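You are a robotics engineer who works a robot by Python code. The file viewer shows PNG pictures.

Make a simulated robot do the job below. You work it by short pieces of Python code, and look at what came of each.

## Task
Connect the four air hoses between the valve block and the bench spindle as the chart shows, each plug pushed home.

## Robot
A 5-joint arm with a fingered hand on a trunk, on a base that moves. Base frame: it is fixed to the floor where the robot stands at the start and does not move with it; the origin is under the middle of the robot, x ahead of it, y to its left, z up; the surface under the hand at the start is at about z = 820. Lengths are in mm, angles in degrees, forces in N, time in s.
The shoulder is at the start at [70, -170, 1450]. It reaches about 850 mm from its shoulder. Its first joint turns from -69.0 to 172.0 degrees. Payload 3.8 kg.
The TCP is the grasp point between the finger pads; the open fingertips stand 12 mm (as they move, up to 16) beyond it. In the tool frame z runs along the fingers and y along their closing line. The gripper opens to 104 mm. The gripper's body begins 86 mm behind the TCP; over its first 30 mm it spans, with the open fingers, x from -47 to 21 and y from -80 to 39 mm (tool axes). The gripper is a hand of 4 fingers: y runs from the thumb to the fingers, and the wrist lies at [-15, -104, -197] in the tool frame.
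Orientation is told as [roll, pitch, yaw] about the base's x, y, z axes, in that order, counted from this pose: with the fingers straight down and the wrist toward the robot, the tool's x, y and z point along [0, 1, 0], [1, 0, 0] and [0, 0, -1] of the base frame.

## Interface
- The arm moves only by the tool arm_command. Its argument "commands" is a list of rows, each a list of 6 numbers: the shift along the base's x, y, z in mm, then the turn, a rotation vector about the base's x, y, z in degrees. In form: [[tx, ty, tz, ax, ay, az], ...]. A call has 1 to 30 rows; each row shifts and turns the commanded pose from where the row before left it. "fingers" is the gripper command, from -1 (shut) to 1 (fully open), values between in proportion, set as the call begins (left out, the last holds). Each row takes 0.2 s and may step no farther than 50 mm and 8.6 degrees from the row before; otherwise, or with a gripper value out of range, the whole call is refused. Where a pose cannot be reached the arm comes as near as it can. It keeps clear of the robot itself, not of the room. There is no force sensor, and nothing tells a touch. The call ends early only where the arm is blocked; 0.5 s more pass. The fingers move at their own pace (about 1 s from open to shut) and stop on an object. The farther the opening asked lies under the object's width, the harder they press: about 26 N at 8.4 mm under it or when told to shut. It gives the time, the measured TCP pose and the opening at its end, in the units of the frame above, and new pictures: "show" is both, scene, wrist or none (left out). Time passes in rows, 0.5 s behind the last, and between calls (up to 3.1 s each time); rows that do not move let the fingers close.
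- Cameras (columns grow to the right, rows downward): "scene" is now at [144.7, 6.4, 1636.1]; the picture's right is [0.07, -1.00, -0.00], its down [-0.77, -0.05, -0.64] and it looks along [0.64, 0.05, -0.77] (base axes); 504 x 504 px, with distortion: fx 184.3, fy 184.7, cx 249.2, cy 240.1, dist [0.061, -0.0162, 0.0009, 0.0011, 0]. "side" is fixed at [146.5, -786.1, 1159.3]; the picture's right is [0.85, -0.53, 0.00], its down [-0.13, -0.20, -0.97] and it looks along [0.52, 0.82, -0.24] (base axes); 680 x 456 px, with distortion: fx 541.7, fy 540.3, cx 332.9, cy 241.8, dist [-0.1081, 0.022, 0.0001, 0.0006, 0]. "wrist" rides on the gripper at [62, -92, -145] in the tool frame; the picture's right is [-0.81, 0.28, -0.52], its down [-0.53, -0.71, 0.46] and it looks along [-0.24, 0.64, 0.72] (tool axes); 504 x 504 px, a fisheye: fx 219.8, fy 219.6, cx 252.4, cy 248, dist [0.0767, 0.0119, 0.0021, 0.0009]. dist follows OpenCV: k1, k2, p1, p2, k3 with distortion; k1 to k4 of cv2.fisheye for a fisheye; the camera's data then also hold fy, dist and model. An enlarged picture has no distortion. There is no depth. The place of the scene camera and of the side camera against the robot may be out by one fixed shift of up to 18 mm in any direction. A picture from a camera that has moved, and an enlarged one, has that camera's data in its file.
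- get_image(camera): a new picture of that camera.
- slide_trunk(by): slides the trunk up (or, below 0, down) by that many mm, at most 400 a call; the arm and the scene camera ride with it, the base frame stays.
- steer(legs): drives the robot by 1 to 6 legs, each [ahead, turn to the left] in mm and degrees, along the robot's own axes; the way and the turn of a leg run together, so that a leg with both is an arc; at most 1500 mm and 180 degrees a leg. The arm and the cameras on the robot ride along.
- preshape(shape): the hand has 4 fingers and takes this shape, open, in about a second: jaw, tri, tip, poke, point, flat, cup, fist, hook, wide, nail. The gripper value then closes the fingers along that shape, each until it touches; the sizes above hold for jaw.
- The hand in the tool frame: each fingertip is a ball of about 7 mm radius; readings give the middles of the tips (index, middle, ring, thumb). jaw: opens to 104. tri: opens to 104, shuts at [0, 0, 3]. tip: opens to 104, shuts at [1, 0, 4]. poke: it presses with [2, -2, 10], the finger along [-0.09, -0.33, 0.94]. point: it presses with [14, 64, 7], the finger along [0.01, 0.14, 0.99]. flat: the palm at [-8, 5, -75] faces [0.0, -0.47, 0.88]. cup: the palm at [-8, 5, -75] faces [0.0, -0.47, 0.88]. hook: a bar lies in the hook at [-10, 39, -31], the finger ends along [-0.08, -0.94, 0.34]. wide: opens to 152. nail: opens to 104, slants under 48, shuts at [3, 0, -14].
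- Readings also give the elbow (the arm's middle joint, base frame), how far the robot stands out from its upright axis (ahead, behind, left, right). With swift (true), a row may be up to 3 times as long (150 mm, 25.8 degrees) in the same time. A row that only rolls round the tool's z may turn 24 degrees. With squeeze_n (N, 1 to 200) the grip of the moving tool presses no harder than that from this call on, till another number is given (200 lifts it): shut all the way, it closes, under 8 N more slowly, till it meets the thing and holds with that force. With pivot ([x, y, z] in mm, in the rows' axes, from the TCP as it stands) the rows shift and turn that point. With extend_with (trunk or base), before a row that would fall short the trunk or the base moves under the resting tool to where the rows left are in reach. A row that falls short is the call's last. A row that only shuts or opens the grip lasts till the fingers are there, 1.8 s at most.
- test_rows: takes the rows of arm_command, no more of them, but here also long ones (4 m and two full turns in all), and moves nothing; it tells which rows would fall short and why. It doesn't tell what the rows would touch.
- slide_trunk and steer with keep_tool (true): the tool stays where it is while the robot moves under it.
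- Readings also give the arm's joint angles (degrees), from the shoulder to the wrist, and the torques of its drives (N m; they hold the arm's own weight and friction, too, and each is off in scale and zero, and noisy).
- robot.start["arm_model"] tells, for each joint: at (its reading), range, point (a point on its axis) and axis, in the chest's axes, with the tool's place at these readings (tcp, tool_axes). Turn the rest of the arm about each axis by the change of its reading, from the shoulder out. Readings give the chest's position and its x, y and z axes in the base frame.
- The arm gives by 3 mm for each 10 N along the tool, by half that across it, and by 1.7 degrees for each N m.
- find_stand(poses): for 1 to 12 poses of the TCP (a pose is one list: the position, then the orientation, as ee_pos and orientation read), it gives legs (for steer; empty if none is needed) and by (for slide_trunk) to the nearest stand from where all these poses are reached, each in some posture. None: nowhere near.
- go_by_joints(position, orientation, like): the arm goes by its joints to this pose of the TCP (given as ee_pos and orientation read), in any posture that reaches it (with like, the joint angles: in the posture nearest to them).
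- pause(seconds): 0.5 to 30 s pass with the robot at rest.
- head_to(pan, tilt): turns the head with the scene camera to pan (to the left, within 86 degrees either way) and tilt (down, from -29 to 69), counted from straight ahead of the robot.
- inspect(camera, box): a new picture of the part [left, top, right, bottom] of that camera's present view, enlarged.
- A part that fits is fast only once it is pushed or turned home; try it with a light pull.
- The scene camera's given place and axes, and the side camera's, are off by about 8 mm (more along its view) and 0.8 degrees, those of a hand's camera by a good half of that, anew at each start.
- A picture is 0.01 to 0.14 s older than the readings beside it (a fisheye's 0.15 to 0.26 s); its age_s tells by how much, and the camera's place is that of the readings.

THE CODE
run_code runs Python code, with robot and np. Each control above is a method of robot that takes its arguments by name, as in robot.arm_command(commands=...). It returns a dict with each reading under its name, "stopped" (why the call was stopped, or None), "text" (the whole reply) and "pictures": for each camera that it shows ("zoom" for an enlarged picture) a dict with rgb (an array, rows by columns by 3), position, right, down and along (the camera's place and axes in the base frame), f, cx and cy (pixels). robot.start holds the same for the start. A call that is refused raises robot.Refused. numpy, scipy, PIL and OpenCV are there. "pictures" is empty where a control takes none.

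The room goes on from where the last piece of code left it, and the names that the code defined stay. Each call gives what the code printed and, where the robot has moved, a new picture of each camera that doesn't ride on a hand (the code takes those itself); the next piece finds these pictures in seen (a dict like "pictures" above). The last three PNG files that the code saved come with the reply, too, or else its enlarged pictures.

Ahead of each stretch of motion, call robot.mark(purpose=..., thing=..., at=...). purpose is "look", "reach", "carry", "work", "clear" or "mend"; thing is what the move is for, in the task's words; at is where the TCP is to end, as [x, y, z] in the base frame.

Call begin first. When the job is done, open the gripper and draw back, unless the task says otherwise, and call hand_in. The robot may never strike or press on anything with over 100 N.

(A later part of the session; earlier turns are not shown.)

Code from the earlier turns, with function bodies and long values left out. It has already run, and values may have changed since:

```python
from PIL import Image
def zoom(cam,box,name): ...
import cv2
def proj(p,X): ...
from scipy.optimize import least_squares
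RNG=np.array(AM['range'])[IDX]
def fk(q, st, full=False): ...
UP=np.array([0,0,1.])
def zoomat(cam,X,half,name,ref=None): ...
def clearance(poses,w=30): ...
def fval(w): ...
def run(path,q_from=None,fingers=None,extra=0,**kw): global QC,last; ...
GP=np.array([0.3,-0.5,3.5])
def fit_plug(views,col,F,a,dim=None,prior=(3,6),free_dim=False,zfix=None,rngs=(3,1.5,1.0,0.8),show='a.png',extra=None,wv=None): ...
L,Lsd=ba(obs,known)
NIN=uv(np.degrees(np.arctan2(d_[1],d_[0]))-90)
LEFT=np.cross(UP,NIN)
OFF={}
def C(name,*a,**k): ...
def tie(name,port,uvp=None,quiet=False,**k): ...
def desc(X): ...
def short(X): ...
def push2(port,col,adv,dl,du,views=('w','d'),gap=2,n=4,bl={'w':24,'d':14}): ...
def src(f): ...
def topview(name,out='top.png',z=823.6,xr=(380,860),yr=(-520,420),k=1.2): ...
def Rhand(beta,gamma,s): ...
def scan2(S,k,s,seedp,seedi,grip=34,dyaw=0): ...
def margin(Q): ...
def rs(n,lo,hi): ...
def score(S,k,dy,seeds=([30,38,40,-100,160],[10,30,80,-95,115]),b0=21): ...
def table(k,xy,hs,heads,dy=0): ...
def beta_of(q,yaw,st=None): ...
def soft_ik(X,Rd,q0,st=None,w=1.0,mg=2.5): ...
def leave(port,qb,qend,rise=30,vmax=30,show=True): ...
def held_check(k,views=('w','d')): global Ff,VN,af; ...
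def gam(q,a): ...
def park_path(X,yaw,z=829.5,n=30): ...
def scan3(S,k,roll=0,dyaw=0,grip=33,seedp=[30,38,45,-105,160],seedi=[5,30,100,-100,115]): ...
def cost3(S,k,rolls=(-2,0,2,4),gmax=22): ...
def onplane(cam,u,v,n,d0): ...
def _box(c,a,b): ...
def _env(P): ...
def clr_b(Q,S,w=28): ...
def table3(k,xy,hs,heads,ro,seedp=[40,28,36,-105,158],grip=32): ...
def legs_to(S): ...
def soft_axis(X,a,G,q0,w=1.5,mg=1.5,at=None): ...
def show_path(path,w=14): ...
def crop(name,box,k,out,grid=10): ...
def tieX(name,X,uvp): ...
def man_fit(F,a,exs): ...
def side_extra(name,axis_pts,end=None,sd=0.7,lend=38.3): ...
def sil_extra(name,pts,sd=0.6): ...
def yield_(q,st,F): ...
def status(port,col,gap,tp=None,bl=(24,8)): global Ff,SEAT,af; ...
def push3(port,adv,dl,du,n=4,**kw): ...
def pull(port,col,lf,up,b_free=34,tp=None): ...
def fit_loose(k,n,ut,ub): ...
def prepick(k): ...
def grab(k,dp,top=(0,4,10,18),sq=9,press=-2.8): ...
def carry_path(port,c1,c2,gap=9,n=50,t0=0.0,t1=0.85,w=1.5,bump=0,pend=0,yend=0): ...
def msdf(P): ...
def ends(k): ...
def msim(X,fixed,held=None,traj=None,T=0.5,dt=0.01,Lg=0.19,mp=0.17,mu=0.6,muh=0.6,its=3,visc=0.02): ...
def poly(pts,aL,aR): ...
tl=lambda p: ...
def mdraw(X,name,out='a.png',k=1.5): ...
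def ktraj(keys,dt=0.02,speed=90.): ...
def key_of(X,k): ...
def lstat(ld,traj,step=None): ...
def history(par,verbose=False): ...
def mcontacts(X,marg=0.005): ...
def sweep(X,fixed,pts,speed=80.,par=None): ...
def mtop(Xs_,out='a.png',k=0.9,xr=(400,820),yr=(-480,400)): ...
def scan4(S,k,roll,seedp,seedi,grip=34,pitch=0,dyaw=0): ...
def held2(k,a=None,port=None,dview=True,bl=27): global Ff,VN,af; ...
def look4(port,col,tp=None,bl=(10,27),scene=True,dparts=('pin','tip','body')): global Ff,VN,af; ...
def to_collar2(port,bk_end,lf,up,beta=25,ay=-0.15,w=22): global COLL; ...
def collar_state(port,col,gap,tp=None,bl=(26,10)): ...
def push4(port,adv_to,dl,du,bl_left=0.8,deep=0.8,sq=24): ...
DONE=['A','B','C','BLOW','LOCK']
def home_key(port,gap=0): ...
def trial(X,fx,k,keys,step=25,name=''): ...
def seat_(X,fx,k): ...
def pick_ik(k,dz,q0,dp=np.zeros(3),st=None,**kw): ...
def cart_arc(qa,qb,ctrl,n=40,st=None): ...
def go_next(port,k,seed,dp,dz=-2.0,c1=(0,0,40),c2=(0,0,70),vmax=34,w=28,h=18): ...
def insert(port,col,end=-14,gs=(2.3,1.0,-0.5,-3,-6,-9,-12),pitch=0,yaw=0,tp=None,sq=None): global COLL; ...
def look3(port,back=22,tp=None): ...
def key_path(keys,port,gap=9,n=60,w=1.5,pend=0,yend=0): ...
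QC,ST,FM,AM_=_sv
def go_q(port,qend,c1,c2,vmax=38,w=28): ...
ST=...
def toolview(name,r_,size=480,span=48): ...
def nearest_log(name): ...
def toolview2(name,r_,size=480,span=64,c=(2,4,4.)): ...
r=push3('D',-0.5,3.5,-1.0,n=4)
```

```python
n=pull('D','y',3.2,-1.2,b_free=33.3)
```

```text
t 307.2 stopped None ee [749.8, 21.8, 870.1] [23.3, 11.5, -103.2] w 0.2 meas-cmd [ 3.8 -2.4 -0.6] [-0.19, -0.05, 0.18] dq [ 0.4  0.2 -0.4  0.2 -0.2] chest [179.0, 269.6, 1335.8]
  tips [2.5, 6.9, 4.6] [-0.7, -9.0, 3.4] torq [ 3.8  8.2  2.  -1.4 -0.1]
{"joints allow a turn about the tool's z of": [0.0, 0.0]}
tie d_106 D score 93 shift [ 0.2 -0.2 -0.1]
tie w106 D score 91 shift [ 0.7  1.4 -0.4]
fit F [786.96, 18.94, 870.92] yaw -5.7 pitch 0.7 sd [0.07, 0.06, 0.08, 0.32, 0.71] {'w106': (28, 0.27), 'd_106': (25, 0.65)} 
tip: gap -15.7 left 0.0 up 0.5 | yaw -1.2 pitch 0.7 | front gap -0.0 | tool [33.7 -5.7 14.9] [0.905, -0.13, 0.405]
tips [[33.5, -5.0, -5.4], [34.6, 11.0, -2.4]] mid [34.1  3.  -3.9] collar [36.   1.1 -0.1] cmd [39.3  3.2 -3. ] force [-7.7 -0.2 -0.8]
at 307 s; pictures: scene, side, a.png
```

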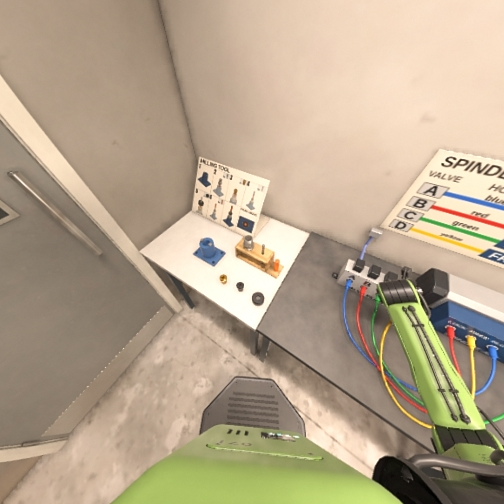

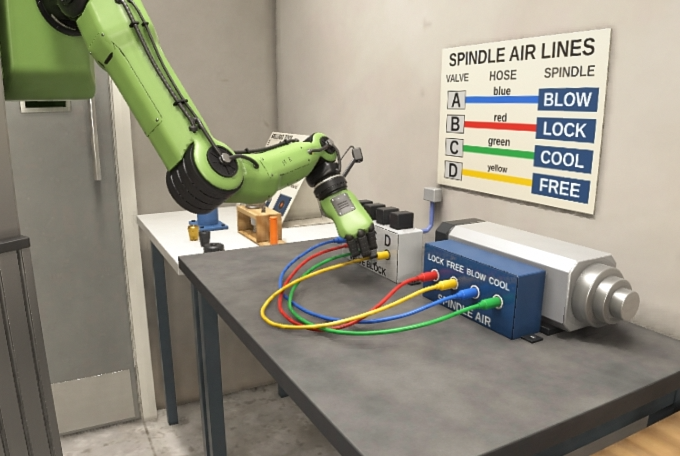

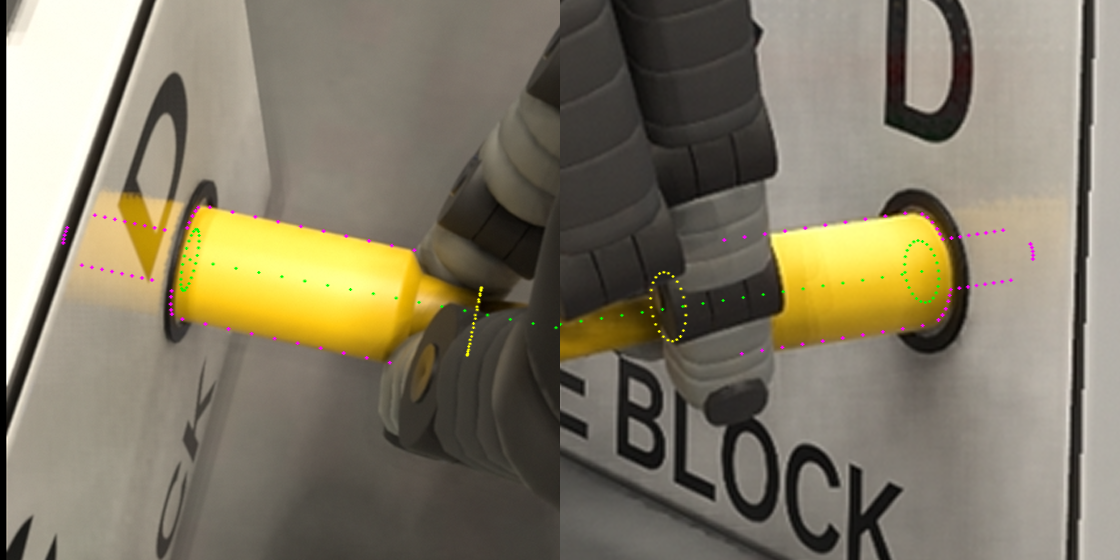

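```python
DONE.append('D')
p,R=fk(QC,ST);qend=soft_ik(np.array([620,30,1030.]),R,QC,w=0.3,mg=12);print(qend,fk(qend,ST)[0])
path,ok=go_q('D',qend,(-22,0,35),(35,0,-40),vmax=36)
for q in path[2:]: print((lambda pr:(pr[0]+pr[1]@GP).round(0))(fk(q,ST)),{k:v[0] for k,v in clearance([fk(q,ST)],104).items()})
```

```text
[ -11.8   43.1  132.  -103.   -14.7] [660.8  18.2 991.8]
27 [[751.0, 25.0, 869.0], [751.0, 25.0, 869.0], [748.0, 24.0, 879.0], [743.0, 23.0, 894.0], [740.0, 23.0, 898.0], [736.0, 23.0, 903.0], [733.0, 23.0, 908.0], [730.0, 22.0, 912.0], [726.0, 22.0, 917.0], [722.0, 21.0, 921.0], [719.0, 21.0, 926.0], [715.0, 20.0, 930.0], [711.0, 20.0, 934.0], [707.0, 19.0, 939.0], [703.0, 19.0, 943.0], [699.0, 18.0, 947.0], [695.0, 18.0, 951.0], [692.0, 17.0, 956.0], [688.0, 17.0, 960.0], [684.0, 16.0, 964.0], [680.0, 16.0, 968.0], [676.0, 16.0, 973.0], [672.0, 16.0, 977.0], [668.0, 15.0, 981.0], [665.0, 15.0, 985.0], [662.0, 15.0, 988.0], [661.0, 15.0, 990.0]] {'valve': (28.2, 0, 0), 'sol': (34.5, 0, 0), 'table': (47.8, 0, 1), 'plugC': (17.6, 0, 0), 'plugD': (9.2, 0, 1)}
[[1.0, 33.0, 100.0, -102.0, 137.0], [-1.0, 35.0, 105.0, -104.0, 128.0], [-2.0, 37.0, 107.0, -104.0, 114.0], [-3.0, 39.0, 110.0, -104.0, 101.0], [-4.0, 40.0, 112.0, -104.0, 87.0], [-4.0, 41.0, 115.0, -104.0, 73.0], [-5.0, 42.0, 117.0, -104.0, 60.0], [-6.0, 42.0, 119.0, -104.0, 46.0], [-7.0, 43.0, 122.0, -103.0, 33.0], [-8.0, 43.0, 125.0, -103.0, 19.0], [-9.0, 43.0, 127.0, -103.0, 6.0], [-11.0, 43.0, 130.0, -103.0, -8.0], [-12.0, 43.0, 132.0, -103.0, -15.0]]
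every row is in reach
[748.  24. 879.] {'valve': 22.4, 'sol': 26.6, 'table': 40.6, 'plugB': 29.3, 'plugC': 7.0, 'plugD': 20.6}
[743.  23. 894.] {'valve': 29.7, 'sol': 32.7, 'table': 56.7, 'plugB': 39.6, 'plugC': 21.6, 'plugD': 35.9}
[740.  23. 898.] {'valve': 38.9, 'sol': 41.9, 'plugB': 42.3, 'plugC': 25.4, 'plugD': 42.1}
[736.  23. 903.] {'valve': 43.0, 'sol': 51.2, 'spin': 58.4, 'plugB': 44.5, 'plugC': 27.9, 'plugD': 48.3}
[733.  23. 908.] {'valve': 40.2, 'sol': 53.0, 'spin': 55.9, 'plugB': 47.9, 'plugC': 31.1, 'plugD': 54.4}
[730.  22. 912.] {'valve': 37.3, 'sol': 50.3, 'spin': 55.0, 'plugB': 52.5, 'plugC': 35.1, 'plugD': 59.5}
[726.  22. 917.] {'valve': 34.3, 'sol': 47.4, 'spin': 56.0, 'plugB': 58.2, 'plugC': 40.0}
[722.  21. 921.] {'valve': 31.7, 'sol': 43.5, 'spin': 58.5, 'plugC': 45.9}
[719.  21. 926.] {'valve': 30.0, 'sol': 38.4, 'plugC': 51.8}
[715.  20. 930.] {'valve': 29.3, 'sol': 33.4, 'plugC': 57.2}
[711.  20. 934.] {'valve': 29.7, 'sol': 29.1}
[707.  19. 939.] {'valve': 31.2, 'sol': 25.8}
[703.  19. 943.] {'valve': 33.5, 'sol': 23.8}
[699.  18. 947.] {'valve': 36.4, 'sol': 23.7}
[695.  18. 951.] {'valve': 39.5, 'sol': 25.5}
[692.  17. 956.] {'valve': 42.8, 'sol': 28.4}
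[688.  17. 960.] {'valve': 46.4, 'sol': 31.9}
[684.  16. 964.] {'valve': 50.4, 'sol': 36.0}
[680.  16. 968.] {'valve': 54.7, 'sol': 40.8}
[676.  16. 973.] {'valve': 59.4, 'sol': 46.3}
[672.  16. 977.] {'sol': 52.6}
[668.  15. 981.] {'sol': 59.6}
[665.  15. 985.] {}
[662.  15. 988.] {}
[661.  15. 990.] {}
at 307 s; pictures: scene, side
```

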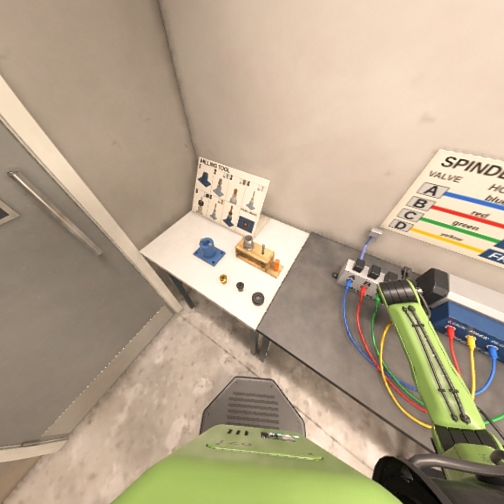

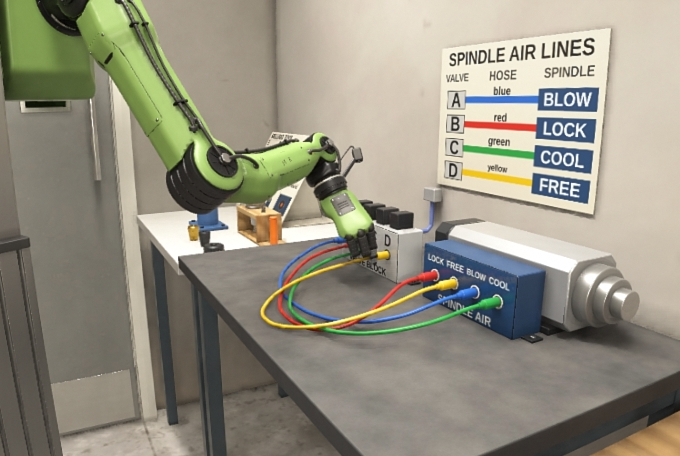

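```python
qend=np.array([-13,43,134,-102,137.]);print(fk(qend,ST)[0])
path,ok=go_q('D',qend,(-22,0,35),(30,0,-35),vmax=36)
for q in path[2:]: print((lambda pr:(pr[0]+pr[1]@GP).round(0))(fk(q,ST)),{k:v[0] for k,v in clearance([fk(q,ST)],104).items()})
```

```text
[ 704.5   82.5 1002.3]
9 [[751.0, 25.0, 869.0], [751.0, 25.0, 869.0], [748.0, 24.0, 878.0], [740.0, 24.0, 898.0], [732.0, 35.0, 921.0], [728.0, 54.0, 947.0], [723.0, 73.0, 972.0], [713.0, 83.0, 992.0], [707.0, 84.0, 1000.0]] {'valve': (27.9, 0, 0), 'sol': (34.6, 0, 0), 'table': (47.0, 0, 1), 'plugC': (17.2, 0, 0), 'plugD': (8.9, 0, 1)}
[[1.0, 33.0, 100.0, -101.0, 137.0], [-5.0, 37.0, 113.0, -104.0, 137.0], [-9.0, 39.0, 126.0, -102.0, 137.0], [-13.0, 43.0, 134.0, -102.0, 137.0]]
every row is in reach
[748.  24. 878.] {'valve': 22.2, 'sol': 26.6, 'table': 39.7, 'plugB': 28.9, 'plugC': 6.4, 'plugD': 19.8}
[740.  24. 898.] {'valve': 31.6, 'sol': 34.6, 'plugB': 43.1, 'plugC': 27.1, 'plugD': 40.5}
[732.  35. 921.] {'valve': 47.2, 'sol': 48.6, 'plugB': 57.7, 'plugC': 54.0, 'plugD': 52.2}
[728.  54. 947.] {'valve': 52.5, 'sol': 54.0}
[723.  73. 972.] {'sol': 55.5}
[713.  83. 992.] {}
[ 707.   84. 1000.] {}
at 307 s; pictures: scene, side
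```

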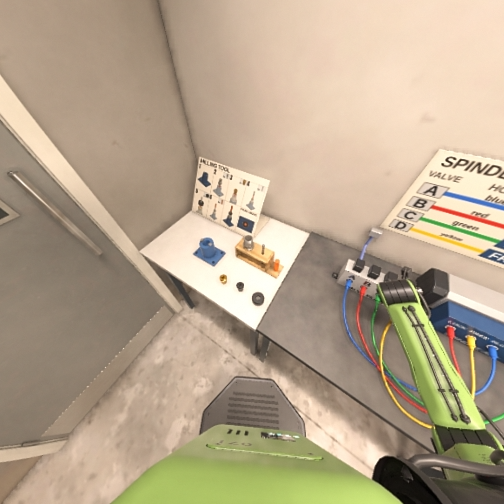

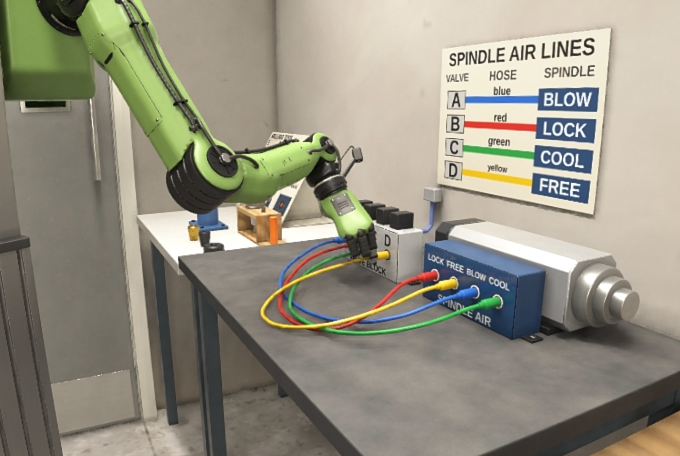

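```python
tgt=np.array([640,40,1000.]);lo,hi=RNG[:4,0]+5,RNG[:4,1]-5
s=least_squares(lambda x:np.r_[fk(np.r_[x,137.],ST)[0]-tgt,0.3*(x-[-20,43,134,-105])],[-20,43,134,-105],bounds=(lo,hi));qend=np.r_[s.x,137.];print(qend,fk(qend,ST)[0])
path,ok=go_q('D',qend,(-22,0,35),(30,0,-35),vmax=36)
cl=clearance([fk(q,ST) for q in path[5:]],104);print(cl)
if ok and min([v[0] for v in cl.values()]+[99])>25:
    robot.mark(purpose='clear',thing='let go of the yellow plug in port D and draw back',at=fk(qend,ST)[0].round(0).tolist())
    r=run(path[:5],fingers=fval(28)); r=run(path[5:],fingers=1.0)
```

```text
[ -22.4   49.3  139.  -110.   137. ] [647.7  37.7 992. ]
9 [[751.0, 25.0, 869.0], [751.0, 25.0, 869.0], [748.0, 24.0, 879.0], [738.0, 23.0, 900.0], [720.0, 26.0, 921.0], [699.0, 31.0, 941.0], [675.0, 36.0, 963.0], [657.0, 38.0, 981.0], [650.0, 39.0, 989.0]] {'valve': (28.2, 0, 0), 'sol': (34.5, 0, 0), 'table': (47.8, 0, 1), 'plugC': (17.5, 0, 0), 'plugD': (9.2, 0, 1)}
[[1.0, 33.0, 100.0, -102.0, 137.0], [-6.0, 38.0, 114.0, -106.0, 137.0], [-17.0, 44.0, 130.0, -108.0, 137.0], [-22.0, 49.0, 139.0, -110.0, 137.0]]
every row is in reach
{}
t 309.1 stopped None ee [716.6, 23.5, 922.6] [26.7, 8.1, -97.3] w 31.2 meas-cmd [-1.8 -2.2 -1. ] [-0.35, 0.11, -0.13] dq [-0.1  0.3  0.2 -0.3 -0.1] chest [177.5, 268.4, 1336.1]
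  tips [0.1, 21.7, 2.6] [-0.1, -21.6, 2.8] torq [6.2 9.8 2.4 0.2 0.1]
{"joints allow a turn about the tool's z of": [0.0, 0.0]}
t 310.5 stopped None ee [646.6, 35.0, 992.0] [28.9, 0.7, -80.2] w 95.6 meas-cmd [-1.1 -2.7 -0. ] [-0.57, -0.0, -0.02] dq [-0.3  0.6  0.1 -0.1  0.2] chest [177.9, 268.7, 1336.1]
  tips [1.0, 56.4, 3.1] [0.3, -59.9, 1.3] torq [ 2.5 10.5  2.1  0.3  0.2]
{"joints allow a turn about the tool's z of": [0.0, 0.0]}
at 311 s; pictures: scene, side
```

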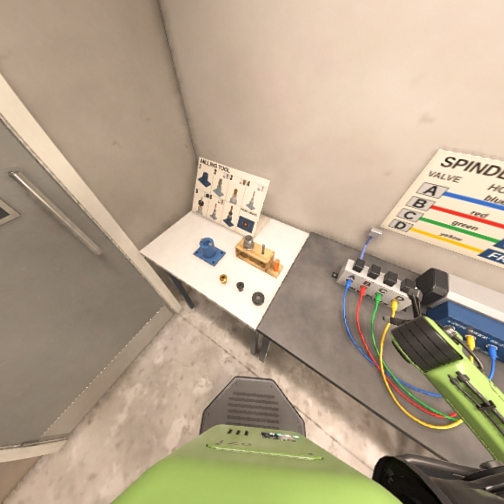

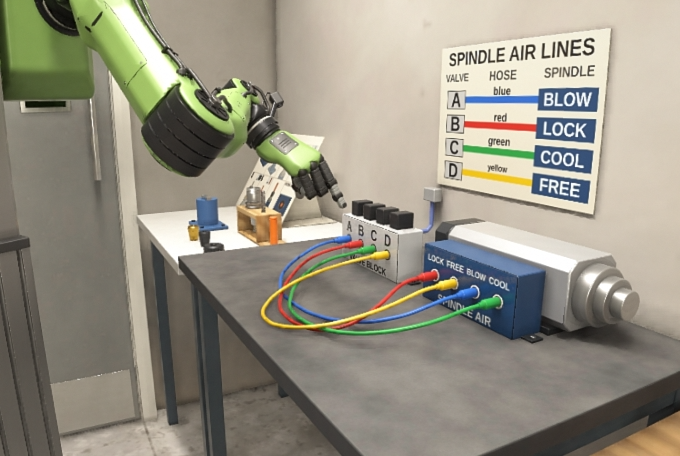

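```python
z=zoom('side',[310,205,423,281],'d_fin1')
z=zoom('side',[405,250,518,326],'d_fin2')
zoomat('wrist',[(L['B']+L['C'])/2-15*NIN],200,'w_fin')
```

```text
d_fin1 5.96 times; it has an f, cx and cy of its own 3228.5 138.9 220.6 (455, 680, 3)
d_fin2 5.88 times; it has an f, cx and cy of its own 3185.4 -424.8 -48.4 (455, 680, 3)
w_fin 0.53 times;  117.5 [[181.7, 295.3]]
at 315 s; pictures: d_fin1.png, d_fin2.png, w_fin.png
```

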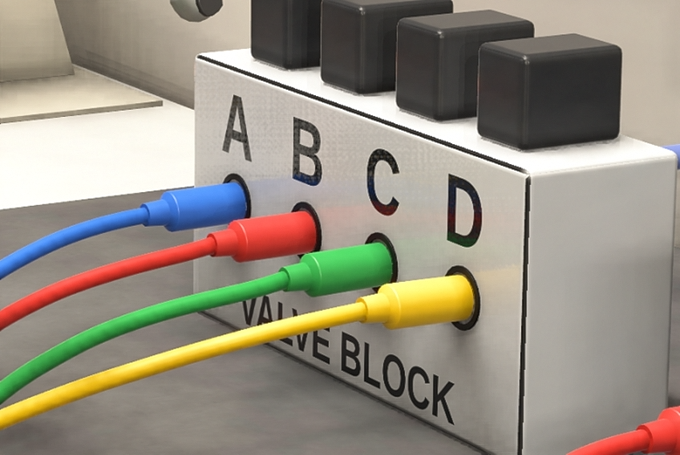

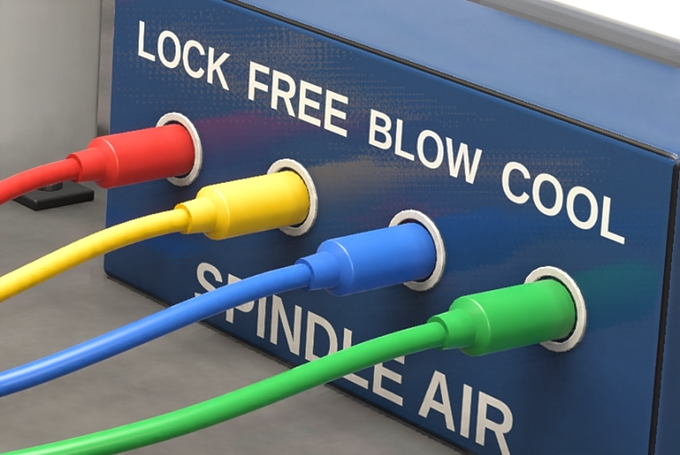

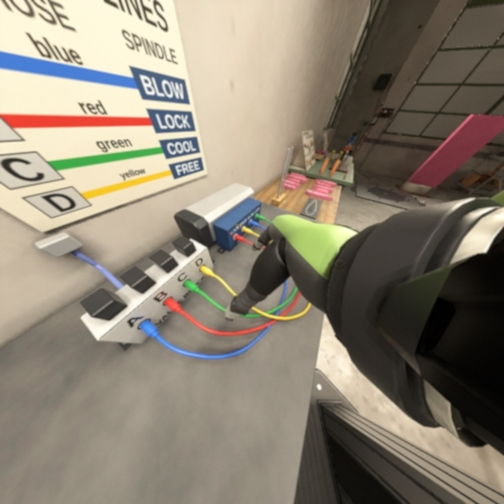

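```python
import io,contextlib
for name,ports in (('d_fin1',(('A','b'),('B','r'),('C','g'),('D','y'))),('d_fin2',(('LOCK','r'),('FREE','y'),('BLOW','b'),('COOL','g')))):
    for port,col in ports:
        with contextlib.redirect_stdout(io.StringIO()):
            OFF.pop(name,None);tie(name,port)
            F,a,d=fit_plug({name:dict(body_len=26,part=('body','front'))},col,L[port]-1.0*NIN,NIN,prior=(4,3),rngs=(2,1.2,0.8),show=None,extra=lambda F,a:((F+a*(-(F-L[port])@NIN)-L[port])@np.c_[LEFT,UP])/0.2)
        cam=C(name);print(port,'gap %.1f'%(-(F-L[port])@NIN),'collar end px at gap 0',proj(cam,L[port]-38.3*NIN).round(0).tolist(),'px/mm %.1f'%np.linalg.norm(proj(cam,L[port]-38.3*NIN)-proj(cam,L[port]-37.3*NIN)))
a0=robot.start['pictures']['side']['rgb'];a1=robot.get_image(camera='side')['pictures']['side']['rgb']
Image.fromarray(np.vstack([cv2.resize(x[120:380,120:660],None,fx=2,fy=2) for x in (a0,a1)])).save('a.png')
```

```text
A gap -0.4 collar end px at gap 0 [[143.0, 213.0]] px/mm 2.5
B gap -0.6 collar end px at gap 0 [[210.0, 244.0]] px/mm 2.5
C gap -0.4 collar end px at gap 0 [[282.0, 277.0]] px/mm 2.6
D gap 0.1 collar end px at gap 0 [[361.0, 312.0]] px/mm 2.7
LOCK gap -0.8 collar end px at gap 0 [[70.0, 167.0]] px/mm 2.9
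FREE gap -0.9 collar end px at gap 0 [[180.0, 217.0]] px/mm 3.0
BLOW gap -0.8 collar end px at gap 0 [[301.0, 273.0]] px/mm 3.1
COOL gap -0.9 collar end px at gap 0 [[436.0, 334.0]] px/mm 3.2
at 317 s; pictures: a.png
```

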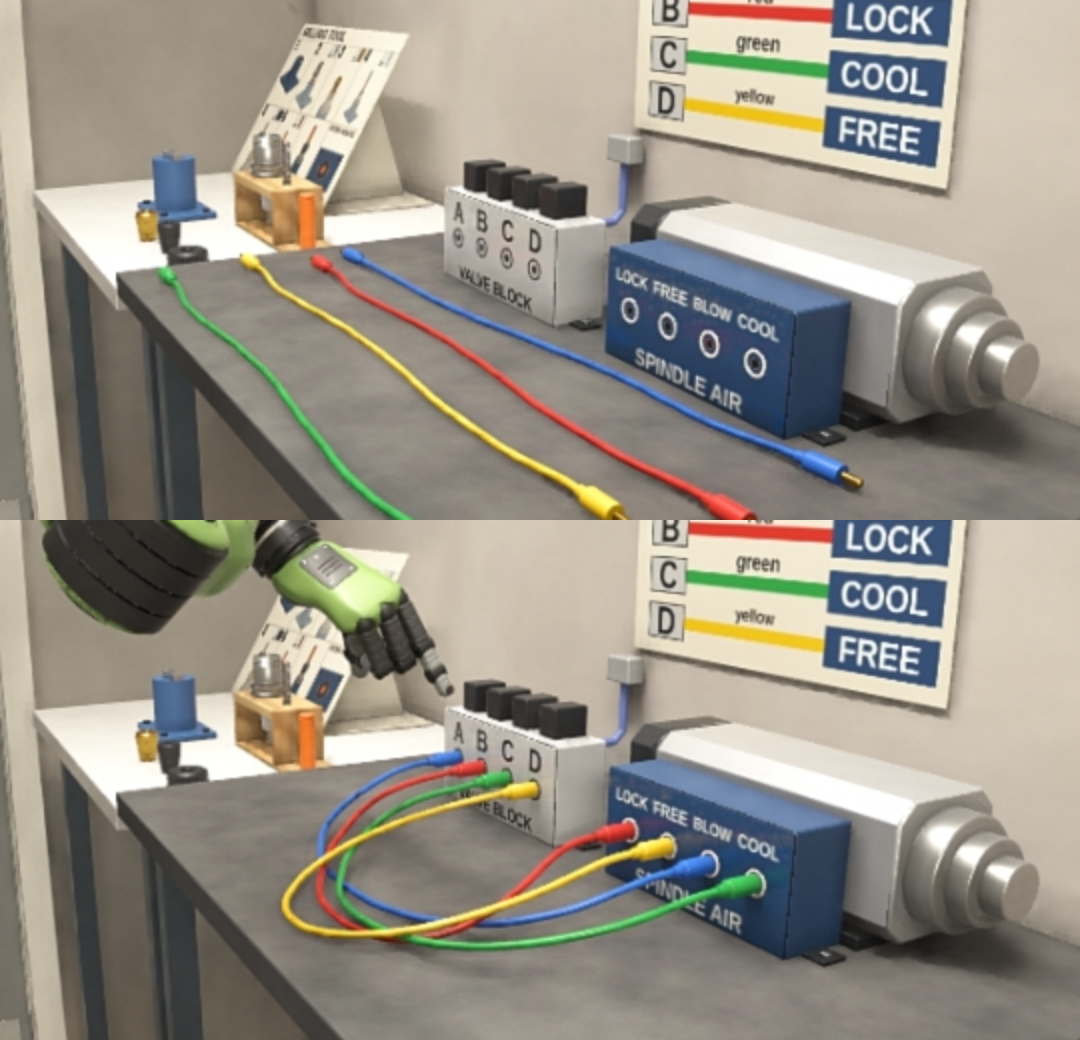

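Request:
hand_in()

```text
Handed in.
```

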